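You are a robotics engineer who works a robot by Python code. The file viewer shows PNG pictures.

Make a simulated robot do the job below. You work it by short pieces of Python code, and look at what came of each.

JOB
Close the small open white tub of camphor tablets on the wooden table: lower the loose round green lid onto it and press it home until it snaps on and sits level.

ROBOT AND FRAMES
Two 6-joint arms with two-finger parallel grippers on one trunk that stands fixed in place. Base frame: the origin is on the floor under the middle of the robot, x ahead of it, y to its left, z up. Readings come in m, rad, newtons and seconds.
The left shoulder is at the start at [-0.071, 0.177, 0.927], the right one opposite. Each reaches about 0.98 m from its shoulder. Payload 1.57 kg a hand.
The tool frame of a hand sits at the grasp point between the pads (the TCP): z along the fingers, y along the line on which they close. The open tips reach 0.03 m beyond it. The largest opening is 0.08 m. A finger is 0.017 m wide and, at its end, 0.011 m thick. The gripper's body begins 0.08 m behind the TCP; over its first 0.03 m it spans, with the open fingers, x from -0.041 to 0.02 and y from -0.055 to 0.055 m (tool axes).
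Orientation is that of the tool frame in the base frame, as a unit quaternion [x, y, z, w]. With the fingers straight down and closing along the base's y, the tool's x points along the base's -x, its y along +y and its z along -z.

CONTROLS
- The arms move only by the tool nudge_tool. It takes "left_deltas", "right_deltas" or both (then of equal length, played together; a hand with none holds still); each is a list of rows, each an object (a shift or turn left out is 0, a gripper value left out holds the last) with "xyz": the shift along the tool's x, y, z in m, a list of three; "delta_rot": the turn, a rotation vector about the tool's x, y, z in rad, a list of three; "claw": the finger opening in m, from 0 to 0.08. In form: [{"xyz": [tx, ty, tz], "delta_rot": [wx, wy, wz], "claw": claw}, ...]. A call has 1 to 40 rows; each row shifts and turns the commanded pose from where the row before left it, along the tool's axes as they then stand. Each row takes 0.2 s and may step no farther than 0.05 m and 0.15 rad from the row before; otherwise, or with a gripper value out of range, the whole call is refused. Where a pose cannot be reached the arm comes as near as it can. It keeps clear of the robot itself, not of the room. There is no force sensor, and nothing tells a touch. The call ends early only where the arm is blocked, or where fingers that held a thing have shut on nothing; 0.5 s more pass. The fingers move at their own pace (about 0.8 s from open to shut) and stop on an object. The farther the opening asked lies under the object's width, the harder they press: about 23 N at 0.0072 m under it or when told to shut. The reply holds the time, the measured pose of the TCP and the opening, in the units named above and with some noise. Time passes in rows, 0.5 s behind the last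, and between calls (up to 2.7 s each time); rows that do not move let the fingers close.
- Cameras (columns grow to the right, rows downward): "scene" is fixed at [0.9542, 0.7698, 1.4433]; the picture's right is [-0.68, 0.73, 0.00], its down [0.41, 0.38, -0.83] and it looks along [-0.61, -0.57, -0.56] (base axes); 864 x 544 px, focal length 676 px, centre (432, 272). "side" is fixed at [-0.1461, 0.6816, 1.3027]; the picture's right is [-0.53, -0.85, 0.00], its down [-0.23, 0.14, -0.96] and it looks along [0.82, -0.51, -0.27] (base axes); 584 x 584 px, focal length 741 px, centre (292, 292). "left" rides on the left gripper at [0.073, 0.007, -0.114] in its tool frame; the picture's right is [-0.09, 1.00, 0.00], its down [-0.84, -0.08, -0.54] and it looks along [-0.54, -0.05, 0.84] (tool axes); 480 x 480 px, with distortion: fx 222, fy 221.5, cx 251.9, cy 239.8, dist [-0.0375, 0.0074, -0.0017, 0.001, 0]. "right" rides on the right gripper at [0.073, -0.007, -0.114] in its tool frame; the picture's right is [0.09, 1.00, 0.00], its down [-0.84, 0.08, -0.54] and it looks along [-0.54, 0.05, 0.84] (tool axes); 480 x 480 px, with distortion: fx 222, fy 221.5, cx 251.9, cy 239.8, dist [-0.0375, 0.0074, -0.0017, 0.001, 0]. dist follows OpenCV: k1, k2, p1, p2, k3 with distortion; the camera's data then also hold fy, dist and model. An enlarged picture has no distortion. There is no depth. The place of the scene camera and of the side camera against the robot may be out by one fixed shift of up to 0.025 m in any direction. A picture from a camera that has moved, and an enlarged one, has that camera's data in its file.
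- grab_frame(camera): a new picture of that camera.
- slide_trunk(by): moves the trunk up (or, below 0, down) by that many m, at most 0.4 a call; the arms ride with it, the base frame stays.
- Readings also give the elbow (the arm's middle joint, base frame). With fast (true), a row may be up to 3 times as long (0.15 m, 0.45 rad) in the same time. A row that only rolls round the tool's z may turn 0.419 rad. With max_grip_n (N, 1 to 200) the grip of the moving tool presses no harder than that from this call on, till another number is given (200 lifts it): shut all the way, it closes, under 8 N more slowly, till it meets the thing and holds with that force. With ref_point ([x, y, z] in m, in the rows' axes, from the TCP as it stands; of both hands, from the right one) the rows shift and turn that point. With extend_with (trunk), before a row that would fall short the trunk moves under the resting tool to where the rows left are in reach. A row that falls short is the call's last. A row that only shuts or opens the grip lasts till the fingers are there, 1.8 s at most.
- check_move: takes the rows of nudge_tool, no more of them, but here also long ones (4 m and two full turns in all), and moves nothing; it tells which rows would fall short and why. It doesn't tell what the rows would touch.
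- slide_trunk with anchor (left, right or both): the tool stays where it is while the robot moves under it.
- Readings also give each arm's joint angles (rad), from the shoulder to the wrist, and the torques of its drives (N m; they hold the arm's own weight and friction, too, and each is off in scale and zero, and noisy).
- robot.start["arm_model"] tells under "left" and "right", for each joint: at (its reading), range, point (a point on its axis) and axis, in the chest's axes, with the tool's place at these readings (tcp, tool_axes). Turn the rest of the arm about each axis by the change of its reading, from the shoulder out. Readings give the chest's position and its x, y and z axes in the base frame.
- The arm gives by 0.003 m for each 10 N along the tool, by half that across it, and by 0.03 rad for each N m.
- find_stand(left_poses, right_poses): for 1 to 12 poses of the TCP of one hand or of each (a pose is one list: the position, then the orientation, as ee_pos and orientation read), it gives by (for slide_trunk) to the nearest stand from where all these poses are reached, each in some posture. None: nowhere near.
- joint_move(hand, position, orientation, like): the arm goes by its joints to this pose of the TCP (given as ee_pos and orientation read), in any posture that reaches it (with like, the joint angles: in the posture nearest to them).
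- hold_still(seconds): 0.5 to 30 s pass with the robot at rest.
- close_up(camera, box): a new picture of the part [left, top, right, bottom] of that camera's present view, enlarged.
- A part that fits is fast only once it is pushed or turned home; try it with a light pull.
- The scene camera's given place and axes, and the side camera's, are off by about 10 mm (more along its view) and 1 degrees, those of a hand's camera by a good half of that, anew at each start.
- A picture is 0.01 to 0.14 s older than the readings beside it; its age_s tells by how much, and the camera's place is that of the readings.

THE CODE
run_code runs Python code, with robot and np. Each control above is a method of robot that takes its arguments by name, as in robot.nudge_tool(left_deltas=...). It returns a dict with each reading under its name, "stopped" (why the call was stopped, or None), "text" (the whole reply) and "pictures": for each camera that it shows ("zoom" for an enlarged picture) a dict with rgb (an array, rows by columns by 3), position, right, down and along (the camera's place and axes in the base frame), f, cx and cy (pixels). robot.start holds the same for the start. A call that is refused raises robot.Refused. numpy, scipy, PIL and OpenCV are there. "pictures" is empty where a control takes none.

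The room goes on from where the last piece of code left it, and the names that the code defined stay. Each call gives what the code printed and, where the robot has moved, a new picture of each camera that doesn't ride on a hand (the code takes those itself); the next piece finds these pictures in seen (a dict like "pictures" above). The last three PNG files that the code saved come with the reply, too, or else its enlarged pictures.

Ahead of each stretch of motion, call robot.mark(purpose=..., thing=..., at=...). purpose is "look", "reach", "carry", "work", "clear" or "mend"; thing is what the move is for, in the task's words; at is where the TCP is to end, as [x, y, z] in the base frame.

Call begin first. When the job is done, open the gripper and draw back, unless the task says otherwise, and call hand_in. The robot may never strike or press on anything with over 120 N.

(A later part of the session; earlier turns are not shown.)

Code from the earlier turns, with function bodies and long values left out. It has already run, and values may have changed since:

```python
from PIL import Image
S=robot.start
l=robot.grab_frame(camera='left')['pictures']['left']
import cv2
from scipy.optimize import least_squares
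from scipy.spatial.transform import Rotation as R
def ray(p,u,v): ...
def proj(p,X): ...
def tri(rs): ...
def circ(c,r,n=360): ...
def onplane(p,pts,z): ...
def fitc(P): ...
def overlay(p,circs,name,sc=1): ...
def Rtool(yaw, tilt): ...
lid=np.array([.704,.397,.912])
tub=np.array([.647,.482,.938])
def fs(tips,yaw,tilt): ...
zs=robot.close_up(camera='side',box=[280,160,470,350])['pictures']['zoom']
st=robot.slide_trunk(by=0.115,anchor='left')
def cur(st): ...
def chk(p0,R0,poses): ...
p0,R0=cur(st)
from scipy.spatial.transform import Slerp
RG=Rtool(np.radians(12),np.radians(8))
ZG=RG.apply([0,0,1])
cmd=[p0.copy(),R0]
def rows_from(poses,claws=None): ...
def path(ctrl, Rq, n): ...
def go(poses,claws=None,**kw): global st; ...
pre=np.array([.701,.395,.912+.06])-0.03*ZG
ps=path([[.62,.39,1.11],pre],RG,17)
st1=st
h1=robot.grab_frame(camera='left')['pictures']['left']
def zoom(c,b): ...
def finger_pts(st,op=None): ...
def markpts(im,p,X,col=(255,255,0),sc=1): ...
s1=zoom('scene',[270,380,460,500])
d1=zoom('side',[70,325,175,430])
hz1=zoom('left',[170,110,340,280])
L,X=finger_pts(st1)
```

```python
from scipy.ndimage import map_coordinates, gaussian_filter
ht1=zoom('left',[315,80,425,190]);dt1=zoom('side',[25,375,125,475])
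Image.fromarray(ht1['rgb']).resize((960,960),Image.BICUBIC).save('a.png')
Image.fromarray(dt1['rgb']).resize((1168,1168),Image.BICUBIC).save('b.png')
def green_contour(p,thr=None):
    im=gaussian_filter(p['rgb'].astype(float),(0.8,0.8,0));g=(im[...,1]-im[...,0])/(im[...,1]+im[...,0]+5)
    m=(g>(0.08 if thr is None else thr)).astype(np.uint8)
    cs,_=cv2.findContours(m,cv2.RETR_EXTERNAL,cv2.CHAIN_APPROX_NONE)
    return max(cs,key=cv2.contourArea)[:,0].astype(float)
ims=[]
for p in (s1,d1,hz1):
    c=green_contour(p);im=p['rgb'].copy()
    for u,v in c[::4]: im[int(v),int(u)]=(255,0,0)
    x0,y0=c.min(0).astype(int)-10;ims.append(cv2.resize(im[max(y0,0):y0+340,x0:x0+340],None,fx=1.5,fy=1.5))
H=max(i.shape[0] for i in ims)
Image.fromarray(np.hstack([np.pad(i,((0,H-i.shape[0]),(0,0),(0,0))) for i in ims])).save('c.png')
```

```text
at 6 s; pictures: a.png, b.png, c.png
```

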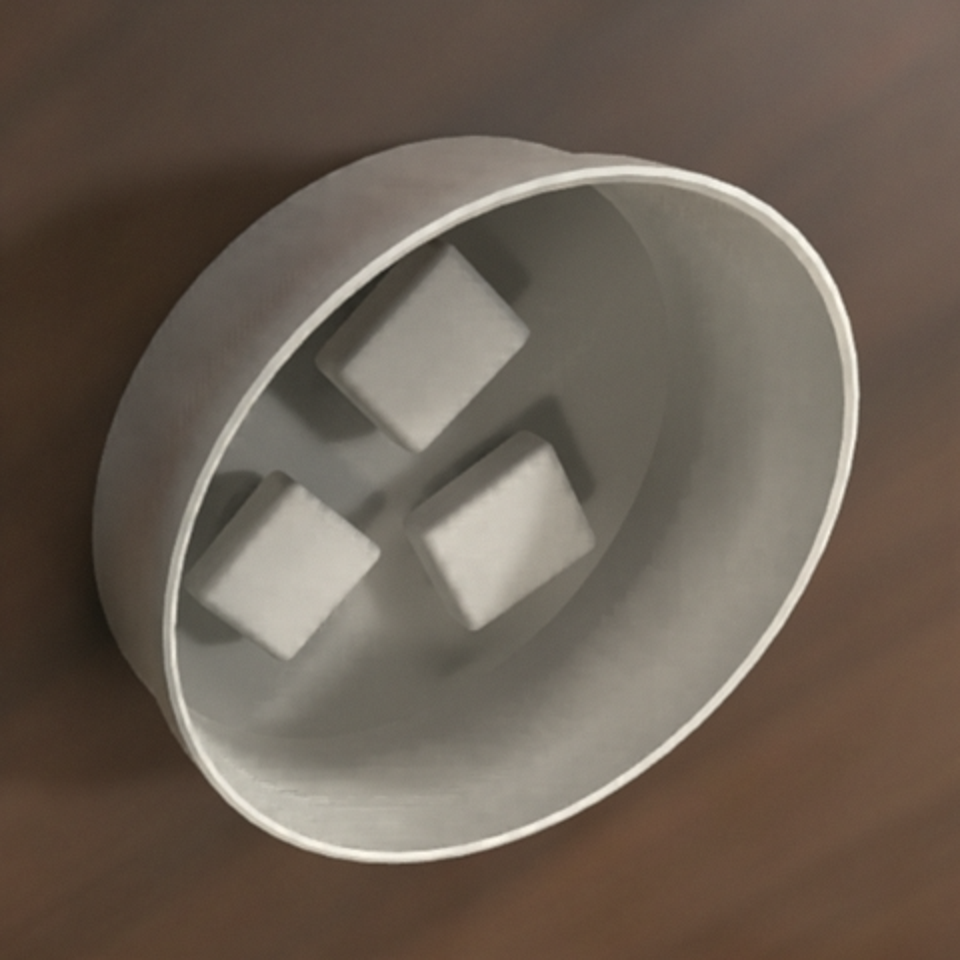

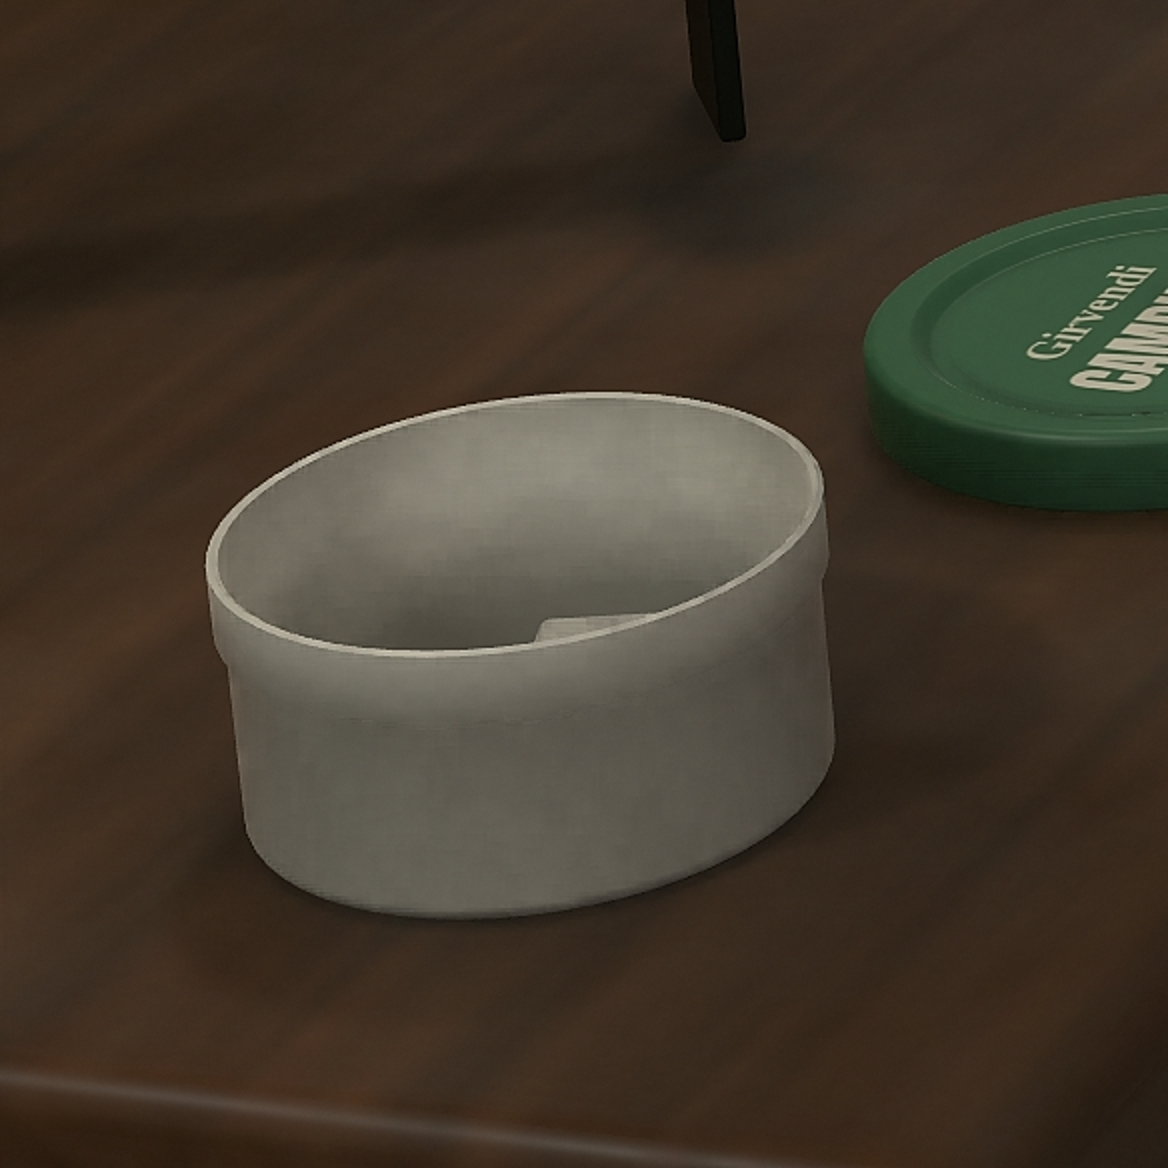

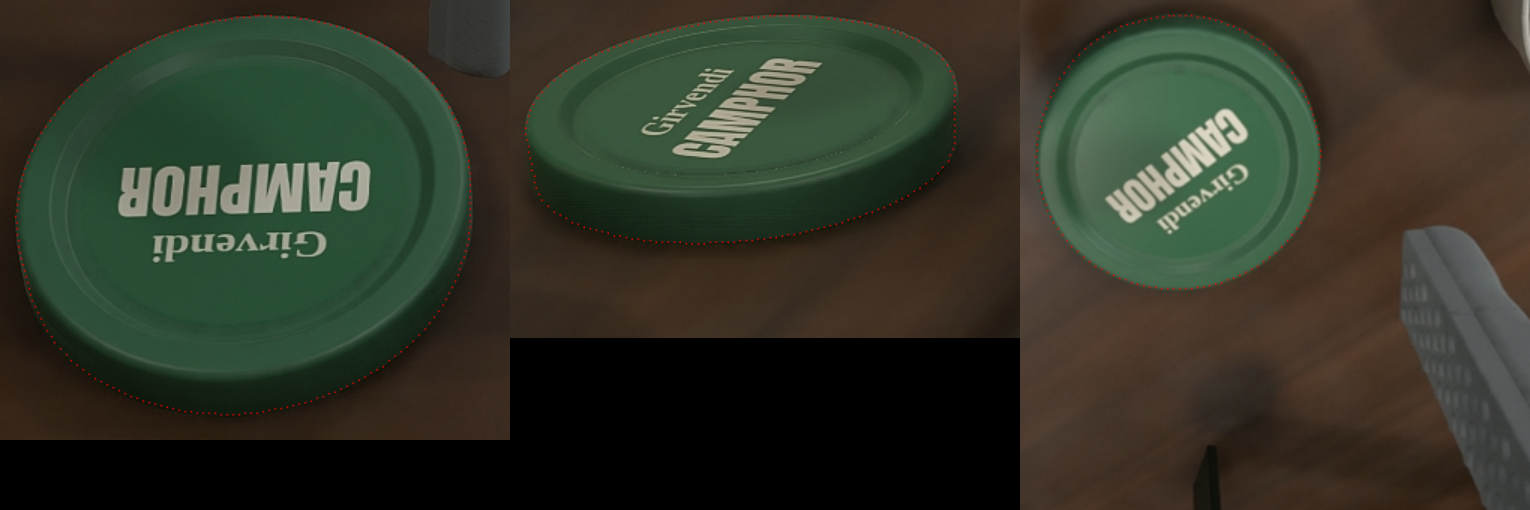

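```python
def ridge(p,pts,w=7):
    e=cv2.fitEllipse(np.array(pts,np.float32));g=gaussian_filter(p['rgb'].astype(float).mean(2),0.8)
    for it in range(2):
        (cx,cy),(a,b),an=e;an=np.radians(an);t=np.linspace(0,2*np.pi,72,endpoint=False)
        Rm=np.array([[np.cos(an),-np.sin(an)],[np.sin(an),np.cos(an)]])
        P=np.c_[a/2*np.cos(t),b/2*np.sin(t)]@Rm.T+[cx,cy];N=np.c_[np.cos(t)/a,np.sin(t)/b]@Rm.T;N/=np.linalg.norm(N,axis=1)[:,None]
        s=np.arange(-w,w+.01,.2);out=[]
        for q,n in zip(P,N):
            xy=q+s[:,None]*n;v=map_coordinates(g,[xy[:,1],xy[:,0]],order=3 if False else 1)
            out.append(xy[np.argmax(v)])
        out=np.array(out);e=cv2.fitEllipse(out.astype(np.float32));w=3
    return out
rim={'zza':('scene',zza,ridge(zza,[(135,228),(502,232),(313,84),(322,378),(182,132),(455,135),(190,337),(458,335)])),
 'dt1':('side',dt1,ridge(dt1,np.array([(212,562),(817,485),(600,396),(420,654),(350,441),(700,597),(280,634),(760,424)])/2)),
 'ht1':('left',ht1,ridge(ht1,np.array([(170,630),(851,390),(630,174),(390,856),(340,295),(700,718),(790,232),(225,790)])/2)),
 'zzc':('left',zzc,ridge(zzc,[(246,238),(358,227),(309,197),(294,270),(262,211),(340,256)],4)),
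 'zzb':('right',zzb,ridge(zzb,[(300,207),(426,168),(390,146),(335,229),(330,164),(395,210)],4))}
lidc={'s1':('scene',s1,green_contour(s1)[::10]),'d1':('side',d1,green_contour(d1)[::8]),'hz1':('left',hz1,green_contour(hz1)[::6])}
def corr(p,x):
    # x: shift (cam axes), rotvec (cam axes)
    M=np.stack([p['right'],p['down'],p['along']],1);u,_,vt=np.linalg.svd(M);M=u@vt
    M2=M@R.from_rotvec(x[3:]).as_matrix();q=dict(p)
    q['position']=np.array(p['position'])+M@x[:3];q['right'],q['down'],q['along']=M2.T
    return q
def sdist(poly,pts):
    # signed distance of pts to the convex hull of poly (px)
    from scipy.spatial import ConvexHull
    eq=ConvexHull(poly).equations
    return (pts@eq[:,:2].T+eq[:,2]).max(1)
def lidmodel(c,r,h,rot=None):
    P=np.vstack([circ([0,0,0],r,90),circ([0,0,h-.001],r,90),circ([0,0,h-.0003],r-.0003,90),circ([0,0,h],r-.001,90)])
    if rot is not None: P=R.from_rotvec(rot).apply(P)
    return P+c
def us(u,v,sc): return ((u+.5)/sc-.5,(v+.5)/sc-.5)
fobs=[('scene',s1,st1,[(1,-1,us(316,133,1.5)),(-1,-1,us(240,191,1.5)),(-1,1,us(721,431,1.5))]),
      ('side',d1,st1,[(1,1,us(321,535,2)),(1,-1,us(959,345,2)),(-1,-1,us(879,293,2))]),
      ('left',hz1,st1,[(1,1,us(767,522,2)),(-1,1,us(762,636,2)),(1,-1,us(140,580,2)),(-1,-1,us(168,686,2))]),
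      ('side',zs,S,[(1,1,(171,553)),(1,-1,(448,491)),(-1,-1,(403,473))])]
names=['scene','side','left','right']
def unpack(x):
    return {n:x[6*i:6*i+6] for i,n in enumerate(names)},x[24:28],x[28:33],x[33:35]
def res(x,verbose=False):
    cam,T,Ld,F=unpack(x);out=[]
    for n in names:
        s=(.015,.017) if n in('scene','side') else (.004,.008)
        out.append(np.r_[cam[n][:3]/s[0],cam[n][3:]/s[1]])
    out.append([(F[0]-.0083)/.0005,(F[1]-.03)/.0005])
    for k,(n,p,pts) in rim.items():
        d=sdist(proj(corr(p,cam[n]),circ(T[:3],T[3],180)),pts);out.append(d/(3 if k not in('zzb','zzc') else 10))
        if verbose: print(k,d.mean().round(2),d.std().round(2))
    for k,(n,p,pts) in lidc.items():
        d=sdist(proj(corr(p,cam[n]),lidmodel(Ld[:3],Ld[3],Ld[4])),pts)+.5;out.append(d/3)
        if verbose: print(k,d.mean().round(2),d.std().round(2))
    for n,p,s_,ob in fobs:
        pp,Rr=cur(s_);X=pp+Rr.apply([[a*F[0],b*s_['left_opening']/2,F[1]] for a,b,_ in ob])
        d=proj(corr(p,cam[n]),X)-np.array([o[2] for o in ob]);out.append(d.ravel()/1.5)
        if verbose: print(n,d.round(1).tolist())
    return np.concatenate(out)
x0=np.r_[np.zeros(24),.647,.482,.938,.029,.701,.395,.911,.0315,.009,.0083,.03]
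sol=least_squares(res,x0,x_scale=.001,diff_step=None);res(sol.x,True)
CAM,T,Ld,F=unpack(sol.x);sd=np.sqrt(np.diag(np.linalg.inv(sol.jac.T@sol.jac)))
np.set_printoptions(suppress=True,precision=4)
print(CAM,'\ntub',T,sd[24:28],'\nlid',Ld,sd[28:33],F)
```

```text
zza -0.06 0.58
dt1 0.38 0.44
ht1 -0.13 0.43
zzc 0.32 0.92
zzb 0.43 0.27
s1 -0.07 0.56
d1 0.12 0.52
hz1 -0.01 0.41
scene [[0.7, -1.3], [0.7, 1.0], [-0.6, -1.1]]
side [[1.7, 0.3], [-1.3, 0.9], [-0.5, 0.1]]
left [[-1.4, 0.8], [-0.9, -0.0], [1.3, 0.6], [1.2, 1.0]]
side [[-0.9, -0.1], [0.6, -0.1], [0.9, 0.3]]
{'scene': array([-0.0198, -0.0018,  0.0135, -0.0246, -0.0024,  0.0023]), 'side': array([ 0.0082, -0.0076,  0.0136, -0.0049, -0.0112,  0.0043]), 'left': array([ 0.0011,  0.0011, -0.0019,  0.0064,  0.0014,  0.0066]), 'right': array([ 0.0002,  0.0005,  0.0002, -0.0007, -0.0005,  0.0005])} 
tub [0.6491 0.4828 0.9372 0.0282] [0.0003 0.0003 0.0006 0.0001] 
lid [0.7051 0.3991 0.9091 0.0315 0.0089] [0.0002 0.0002 0.0006 0.0001 0.0002] [0.008 0.03 ]
at 6 s; pictures: none, as the robot has not moved
```

```python
cmd[0]=cur(st)[0]
grip_pt=np.array([Ld[0],Ld[1],Ld[2]+.0058])
gp=grip_pt-(0.03-0.0031)*ZG
robot.mark(purpose='reach',thing='green lid',at=[float(a) for a in gp])
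go(path([gp+[0,0,.03],gp],RG,7))
st2=st
s2=zoom('scene',[270,400,460,520]);d2=zoom('side',[75,350,175,450]);hz2=zoom('left',[170,120,340,290])
def show(views,circs,s_,scs=(1.5,2,2)):
    pp,Rr=cur(s_);X=pp+Rr.apply([[a*.008,b*s_['left_opening']/2,.03] for a in(1,-1) for b in (1,-1)])
    for (n,p),fn,sc in zip(views,'abc',scs):
        q=corr(p,CAM[n]);im=overlay(q,circs,None,sc);markpts(im,q,X,sc=sc);Image.fromarray(im).save(fn+'.png')
show([('scene',s2),('side',d2),('left',hz2)],[(Ld[:3]+[0,0,Ld[4]-.001],Ld[3],(255,0,0))],st2)
```

```text
stopped None t 7.8 pos [0.7021 0.3982 0.9417] err mm [ 0.6 -0.1  0.2] rot err [-0.0012  0.0046  0.0015] open 0.0799
 q [0.307, 1.056, 0.0, 1.593, 0.035, 1.368, -0.096] tau [0.83, -27.38, 0.19, -9.85, -0.04, -0.05, -0.04] chest [-0.0496, 0.0003, 1.049]
at 8 s; pictures: scene, side, a.png, b.png, c.png
```

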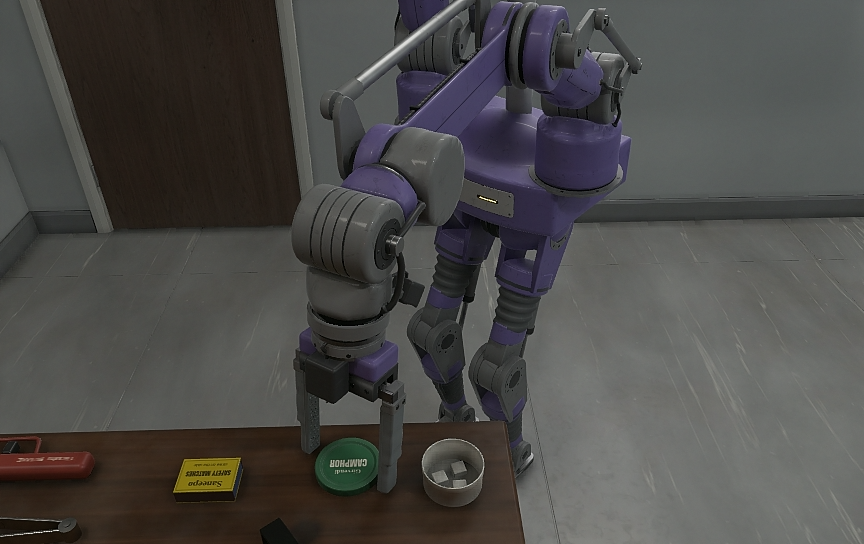

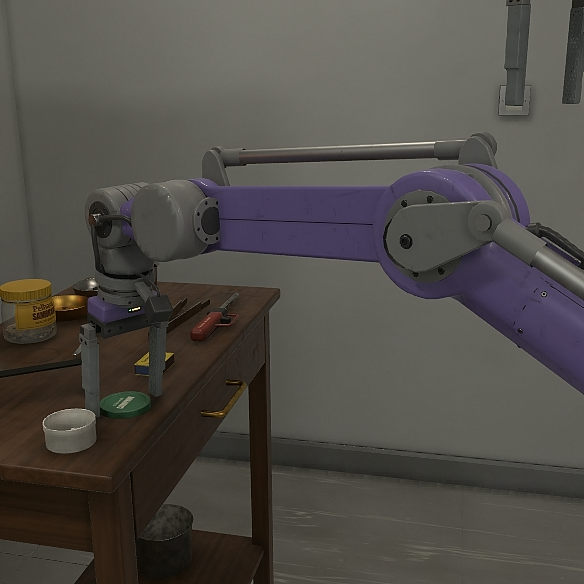

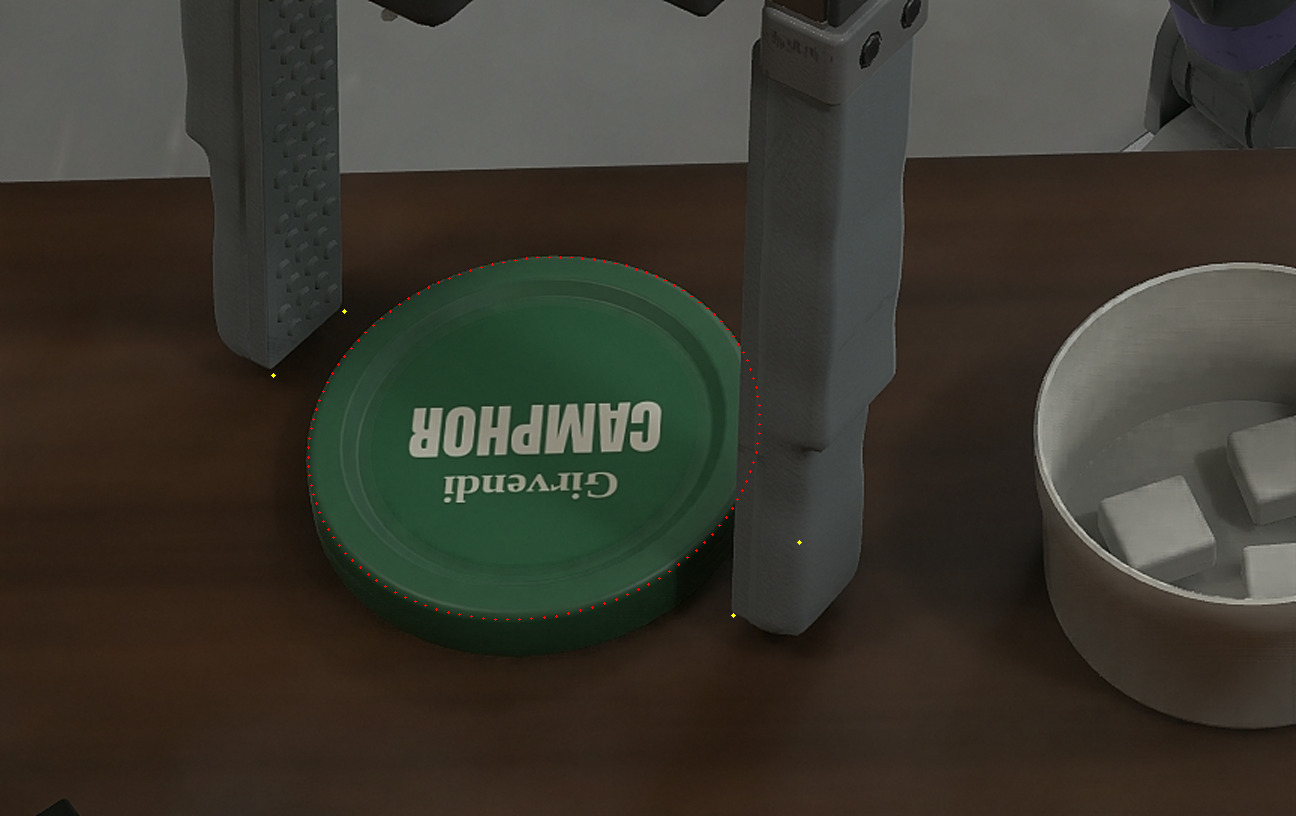

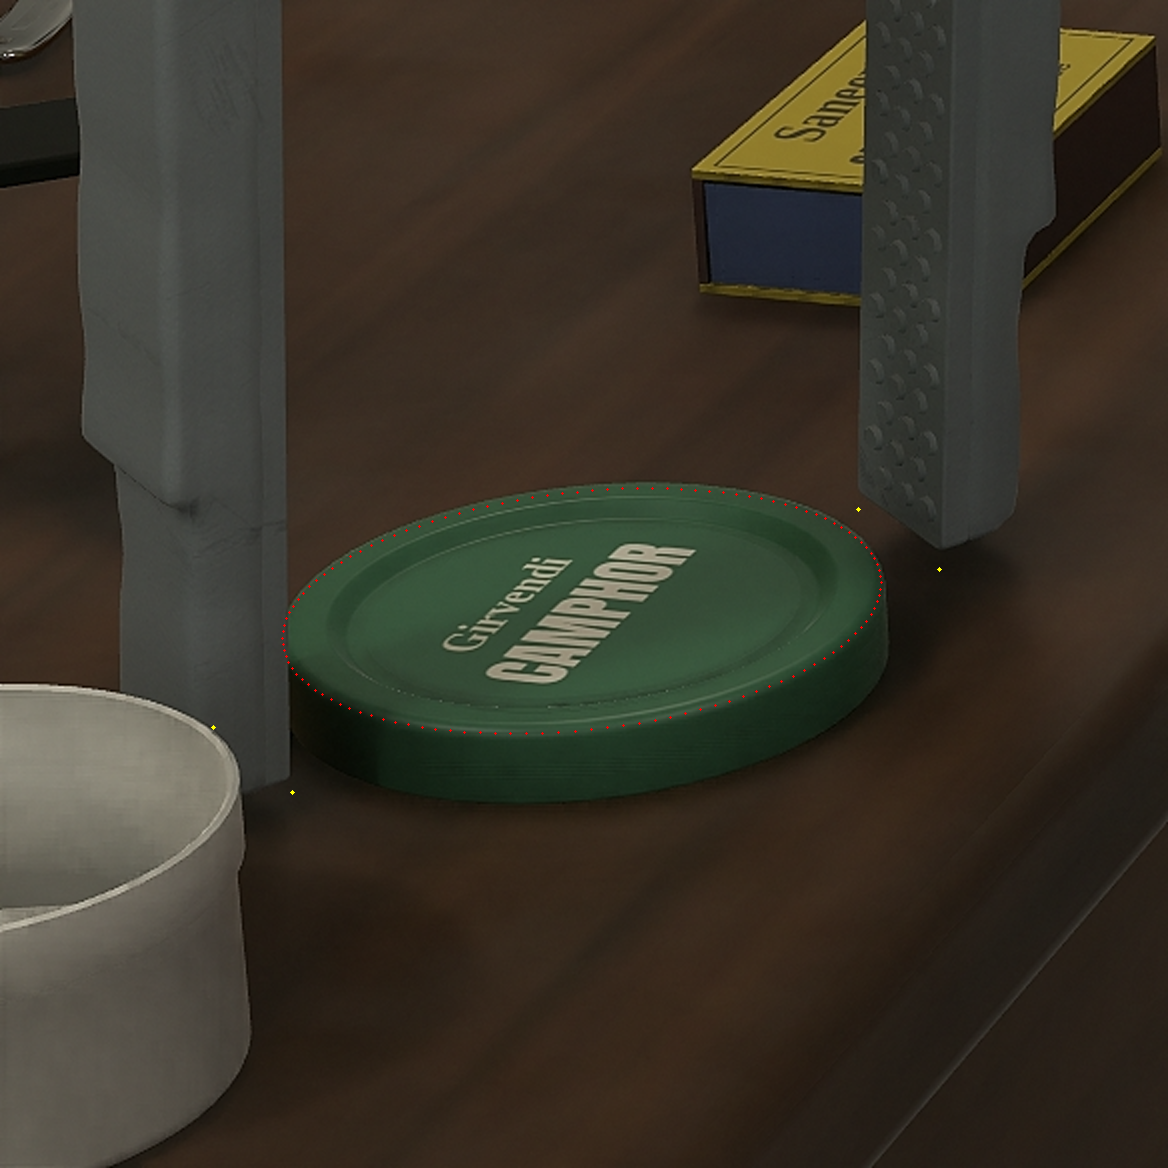

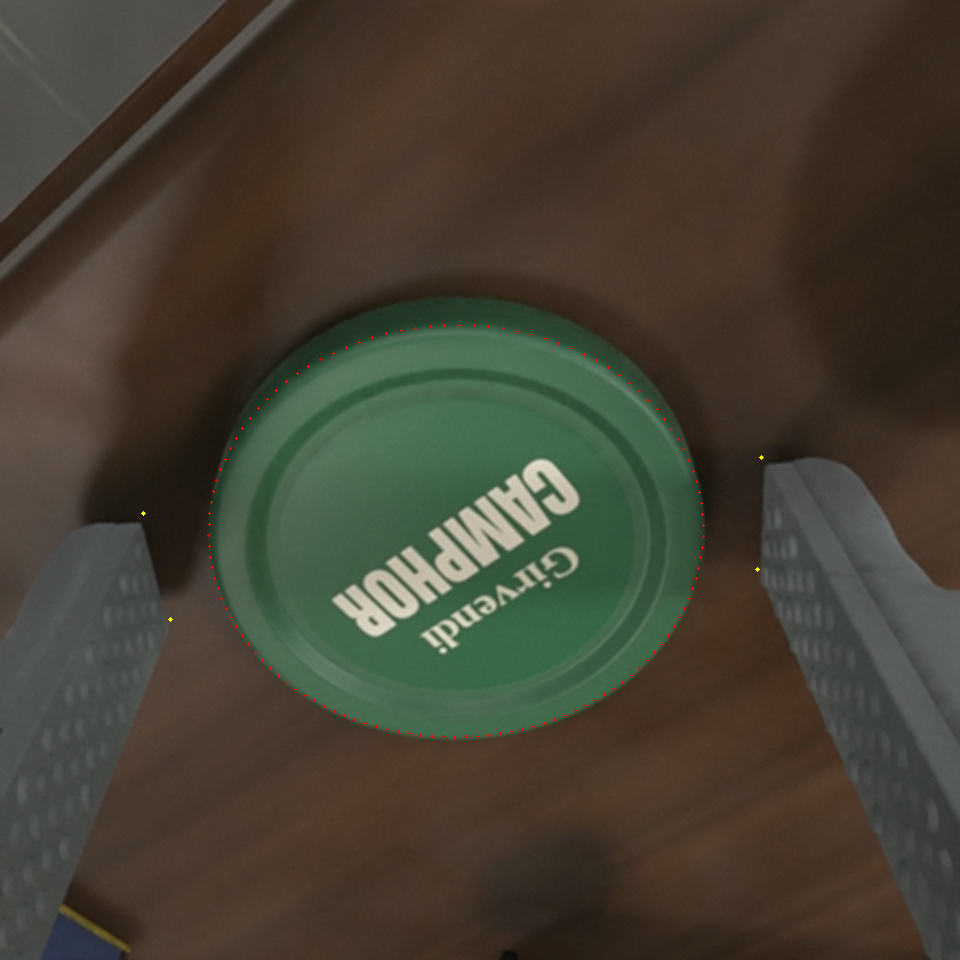

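```python
g=robot.grab_frame(camera='left');print(g['text']);print(g.keys())
def camM(p):
    M=np.stack([p['right'],p['down'],p['along']],1);u,_,vt=np.linalg.svd(M);return R.from_matrix(u@vt)
for nm,s_,p in (('S',S,S['pictures']['left']),('S',S,l),('1',st1,h1),('1',st1,hz1),('1',st1,ht1),('2',st2,hz2),('2',st2,g['pictures']['left'])):
    pp,Rr=cur(s_);print(nm,p['position'],Rr.inv().apply(p['position']-pp),(Rr.inv()*camM(p)).as_rotvec())
```

```text
taken
dict_keys(['stopped', 'text', 'taken', 'pictures'])
S [0.1835 0.3626 1.2818] [ 0.0722  0.0054 -0.1144] [-0.4316 -0.4725  1.614 ]
S [0.1835 0.3626 1.2818] [ 0.0722  0.0054 -0.1144] [-0.4316 -0.4725  1.614 ]
1 [0.6107 0.3838 1.1038] [ 0.0727  0.0058 -0.1136] [-0.4351 -0.472   1.6131]
1 [0.6107 0.3838 1.1038] [ 0.0727  0.0058 -0.1136] [-0.4351 -0.472   1.6131]
1 [0.6107 0.3838 1.1038] [ 0.0727  0.0058 -0.1136] [-0.4351 -0.472   1.6131]
2 [0.6157 0.3862 1.046 ] [ 0.0722  0.0063 -0.1151] [-0.4341 -0.4759  1.6101]
2 [0.6157 0.3862 1.046 ] [ 0.0722  0.0063 -0.1151] [-0.4341 -0.4759  1.6101]
at 8 s; pictures: none, as the robot has not moved
```

```python
ht2=zoom('left',[335,55,480,200])
Image.fromarray(overlay(corr(ht2,CAM['left']),[(T[:3],T[3],(255,0,0))],None,2)).save('a.png')
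MOUNT_p=np.array([.0724,.0058,-.1144]);MOUNT_R=R.from_rotvec([-0.4336,-0.4735,1.6124])
stops={'S':S,'1':st1,'2':st2}
rimO=[('scene',None,zza,rim['zza'][2],3),('side',None,dt1,rim['dt1'][2],3),('left','1',ht1,rim['ht1'][2],3),('left','S',zzc,rim['zzc'][2],10),('right',None,zzb,rim['zzb'][2],10)]
lidO=[('scene',None,s1,lidc['s1'][2]),('side',None,d1,lidc['d1'][2]),('left','1',hz1,lidc['hz1'][2]),('left','2',hz2,green_contour(hz2)[::7])]
fO=[(n,{id(st1):'1',id(S):'S'}[id(s_)],p,ob) for n,p,s_,ob in fobs]
fO+=[('scene','2',s2,[(1,-1,us(342,305,1.5)),(-1,-1,us(270,369,1.5)),(-1,1,us(732,611,1.5))]),
     ('side','2',d2,[(1,1,us(289,777,2)),(1,-1,us(942,549,2)),(-1,-1,us(859,491,2))]),
     ('left','2',hz2,[(1,1,us(767,465.5,2)),(-1,1,us(762,579.5,2)),(1,-1,us(140,523.5,2)),(-1,-1,us(168,629.5,2))])]
def handcam(p,pose):
    q=dict(p);q['position']=pose[0]+pose[1].apply(MOUNT_p);q['right'],q['down'],q['along']=(pose[1]*MOUNT_R).as_matrix().T;return q
def res2(x,verbose=False):
    cam,T,Ld,F=unpack(x);out=[];pose={}
    for i,(k,s_) in enumerate(stops.items()):
        e=x[35+6*i:41+6*i];pp,Rr=cur(s_);pose[k]=(pp+e[:3],R.from_rotvec(e[3:])*Rr);out.append(np.r_[e[:3]/.0006,e[3:]/.003])
        if verbose: print(k,e)
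    cm=lambda n,k,p: corr(handcam(p,pose[k]) if n=='left' else p,cam[n])
    for n in names:
        s=(.015,.017) if n in('scene','side') else (.004,.008)
        out.append(np.r_[cam[n][:3]/s[0],cam[n][3:]/s[1]])
    out.append([(F[0]-.0083)/.0005,(F[1]-.03)/.0002])
    for n,k,p,pts,w in rimO:
        d=sdist(proj(cm(n,k,p),circ(T[:3],T[3],180)),pts);out.append(d/w)
        if verbose: print('rim',n,k,d.mean().round(2),d.std().round(2))
    for n,k,p,pts in lidO:
        d=sdist(proj(cm(n,k,p),lidmodel(Ld[:3],Ld[3],Ld[4])),pts)+.5;out.append(d/3)
        if verbose: print('lid',n,k,d.mean().round(2),d.std().round(2))
    for n,k,p,ob in fO:
        pp,Rr=pose[k];X=pp+Rr.apply([[a*F[0],b*stops[k]['left_opening']/2,F[1]] for a,b,_ in ob])
        d=proj(cm(n,k,p),X)-np.array([o[2] for o in ob]);out.append(d.ravel()/1.2)
        if verbose: print(n,k,d.round(1).tolist())
    if verbose: return pose
    return np.concatenate(out)
sol2=least_squares(res2,np.r_[sol.x,np.zeros(18)],x_scale=.001);POSE=res2(sol2.x,True)
CAM,T,Ld,F=unpack(sol2.x);print('tub',T,'lid',Ld,F)
pp,Rr=POSE['2'];print('tip - lid base',(pp+Rr.apply([0,0,F[1]])-Ld[:3])*1e3)
```

```text
S [ 0.0005 -0.0001 -0.     -0.0006 -0.0006 -0.0006]
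1 [-0.0004  0.0001 -0.0008  0.0012  0.0026 -0.0004]
2 [-0.0002  0.      0.0009 -0.0016 -0.0007 -0.0006]
rim scene None -0.05 0.56
rim side None 0.38 0.45
rim left 1 -0.21 0.4
rim left S 0.4 0.96
rim right None 0.59 0.29
lid scene None -0.02 0.63
lid side None 0.21 0.67
lid left 1 0.03 0.4
lid left 2 -0.16 0.51
scene 1 [[0.4, -1.3], [0.3, 1.2], [-0.2, -0.9]]
side 1 [[1.2, -0.1], [-1.1, 0.4], [-0.3, -0.3]]
left 1 [[-0.8, 0.5], [-0.3, -0.2], [0.8, 0.1], [0.7, 0.7]]
side S [[-1.5, 0.4], [0.8, -0.3], [1.2, -0.1]]
scene 2 [[-0.4, -0.9], [-0.2, -0.2], [-0.5, -0.8]]
side 2 [[0.4, 0.1], [-1.6, 1.6], [-0.7, 0.5]]
left 2 [[-1.0, 0.3], [-0.5, -0.4], [0.5, -0.1], [0.4, 0.5]]
tub [0.6489 0.4827 0.9365 0.0281] lid [0.7046 0.3991 0.9083 0.0314 0.0087] [0.008 0.03 ]
tip - lid base [ 1.2676 -0.0679  4.5608]
at 8 s; pictures: a.png
```

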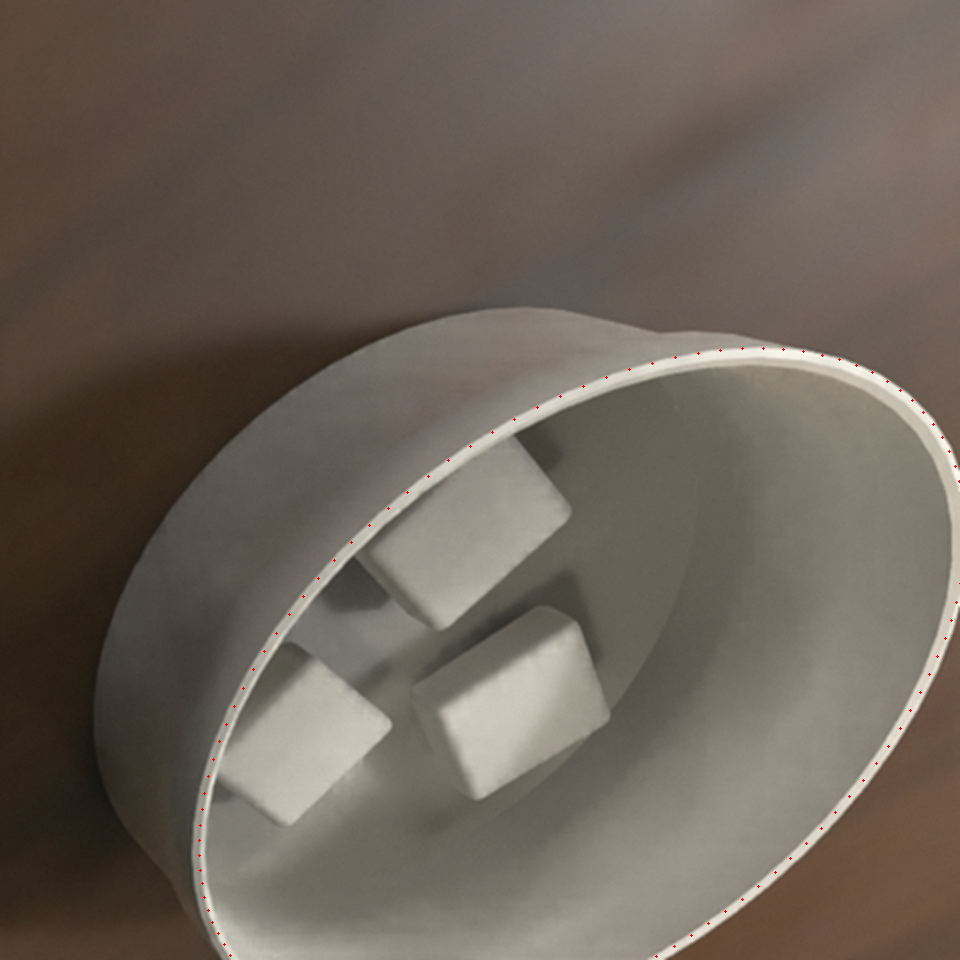

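```python
gp2=cmd[0]+[-.0008,0,-.0022]
robot.mark(purpose='reach',thing='green lid',at=[float(a) for a in gp2])
go([(gp2,RG),(gp2,RG),(gp2,RG)],claws=[.072,.063,.053])
st3=st
s3=zoom('scene',[270,400,460,520]);d3=zoom('side',[75,350,175,450]);hz3=zoom('left',[170,120,340,290])
show([('scene',s3),('side',d3),('left',hz3)],[(Ld[:3]+[0,0,Ld[4]-.001],Ld[3],(255,0,0))],st3)
```

```text
stopped None t 9.1 pos [0.7008 0.3977 0.9406] err mm [ 0.1 -0.6  1.3] rot err [-0.0012  0.0046  0.0015] open 0.0647
 q [0.305, 1.051, 0.0, 1.604, 0.035, 1.368, -0.096] tau [0.5, -27.11, 0.21, -8.35, 0.04, 0.06, 0.0] chest [-0.0498, 0.0002, 1.049]
at 9 s; pictures: scene, side, a.png, b.png, c.png
```

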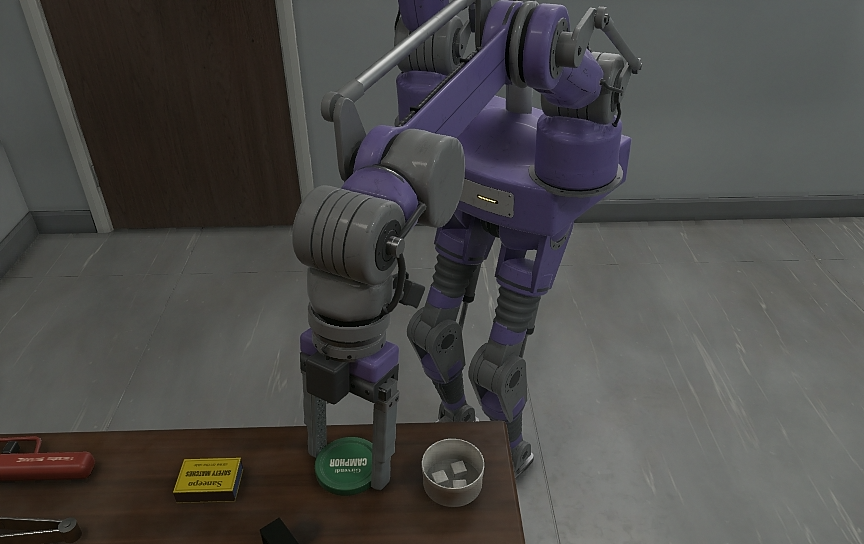

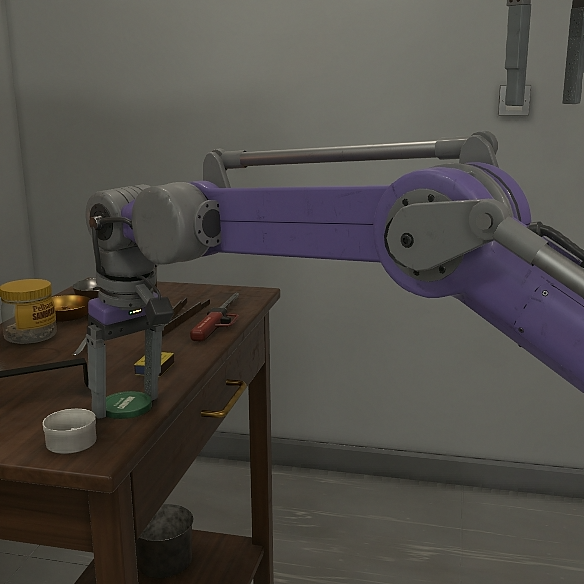

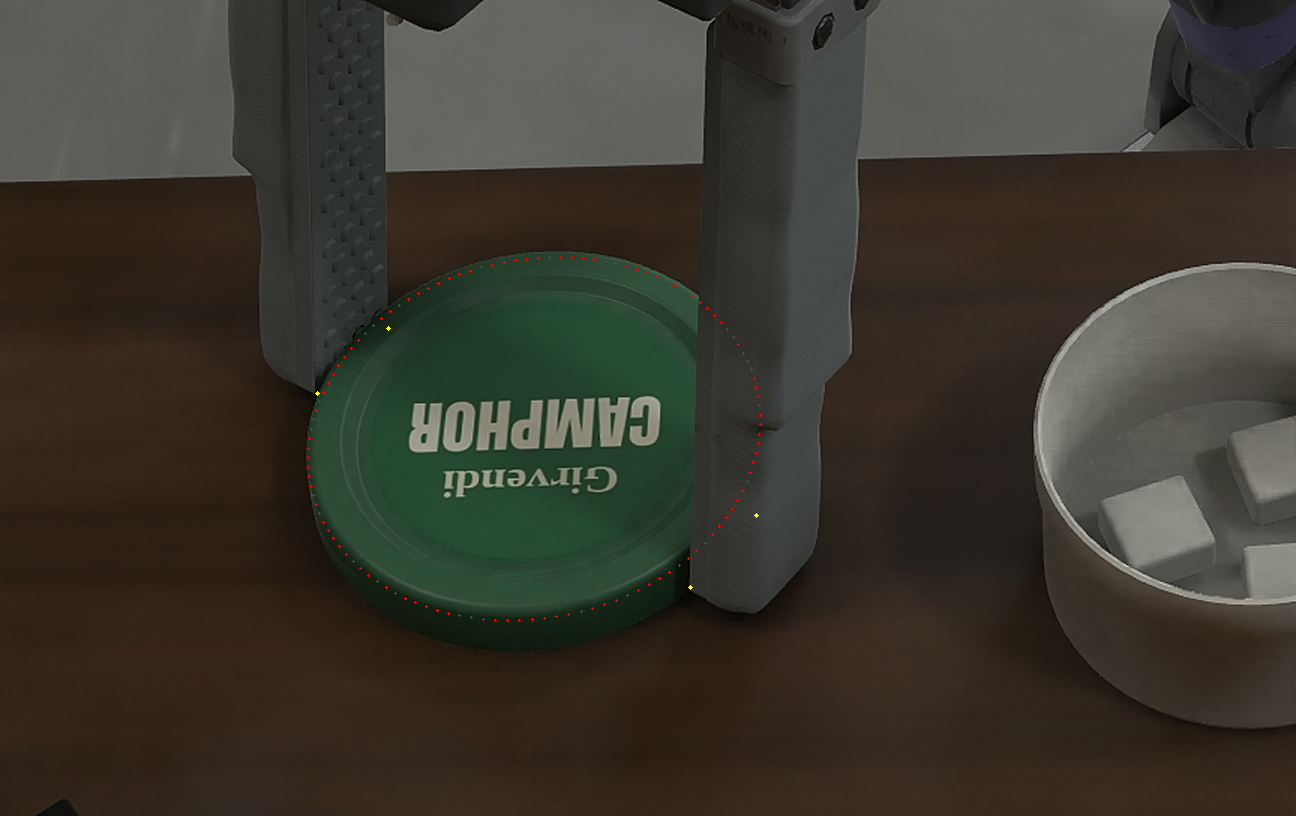

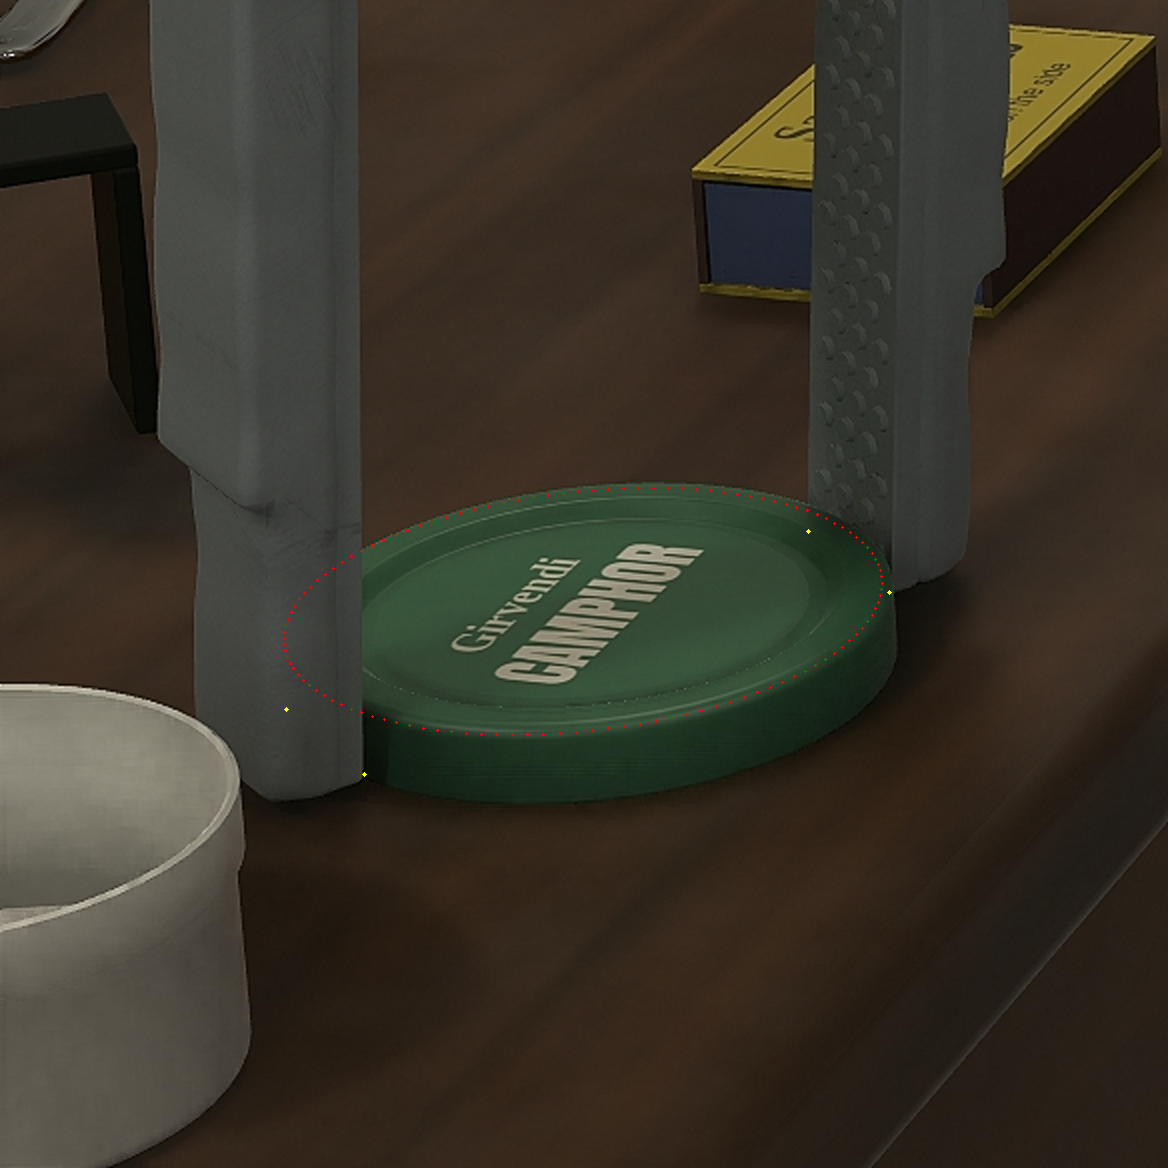

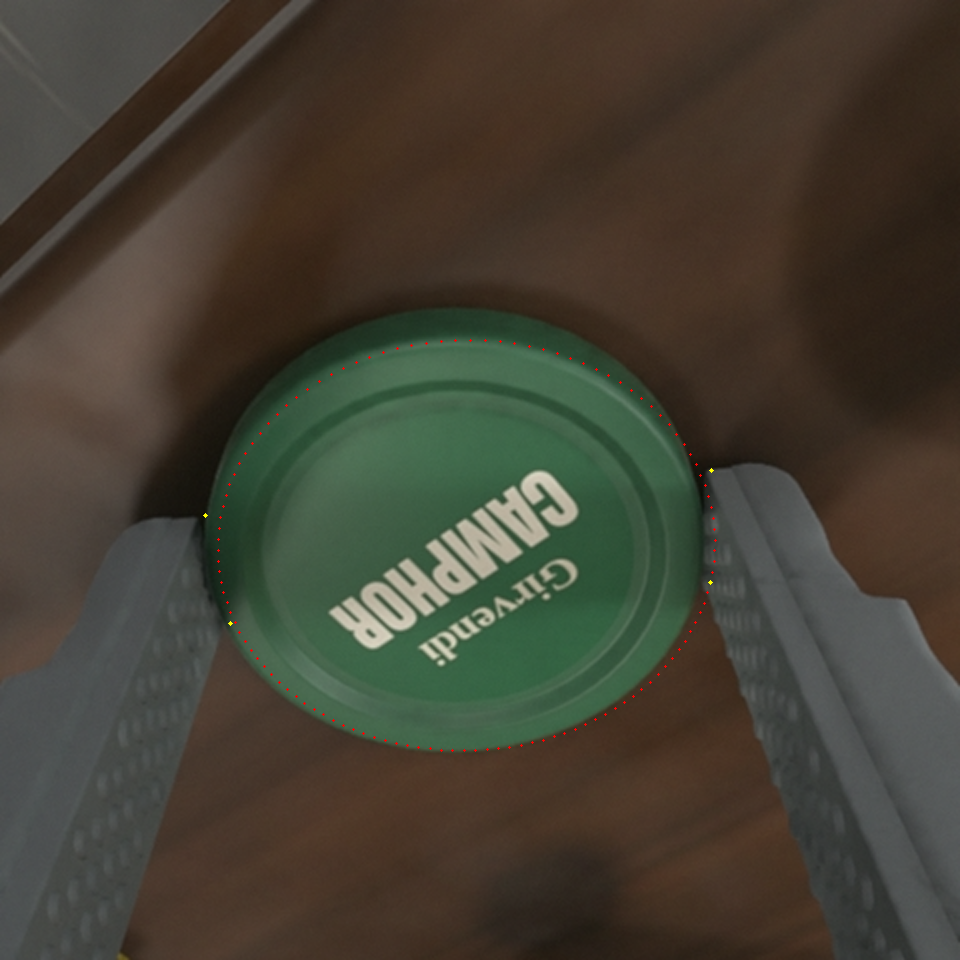

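```python
lid_now=np.array([.7044,.3983,Ld[2]])
hov=cmd[0]+(np.array([T[0],T[1],T[2]+.009])-lid_now)
robot.mark(purpose='carry',thing='green lid',at=[float(a) for a in hov])
ps=path([cmd[0]+[0,0,.065],hov+[0,0,.025],hov],RG,12)
print(robot.check_move(left_deltas=rows_from(ps))['text'])
go(ps)
st4=st
s4=zoom('scene',[380,410,540,512]);d4=zoom('side',[20,365,120,465]);hz4=zoom('left',[170,120,340,290])
show([('scene',s4),('side',d4),('left',hz4)],[(T[:3],T[3],(0,255,255)),(T[:3]+[0,0,.009+Ld[4]-.001],Ld[3],(255,0,0))],st4)
```

```text
every row is in reach
stopped None t 11.8 pos [0.6432 0.4817 0.9783] err mm [-2.  -1.1  1.7] rot err [-0.0012  0.0046  0.0015] open 0.0647
 q [0.449, 0.923, 0.0, 1.614, 0.065, 1.375, -0.241] tau [0.94, -26.35, -0.11, -9.58, 0.0, -0.07, -0.06] chest [-0.0497, 0.0004, 1.049]
at 12 s; pictures: scene, side, a.png, b.png, c.png
```

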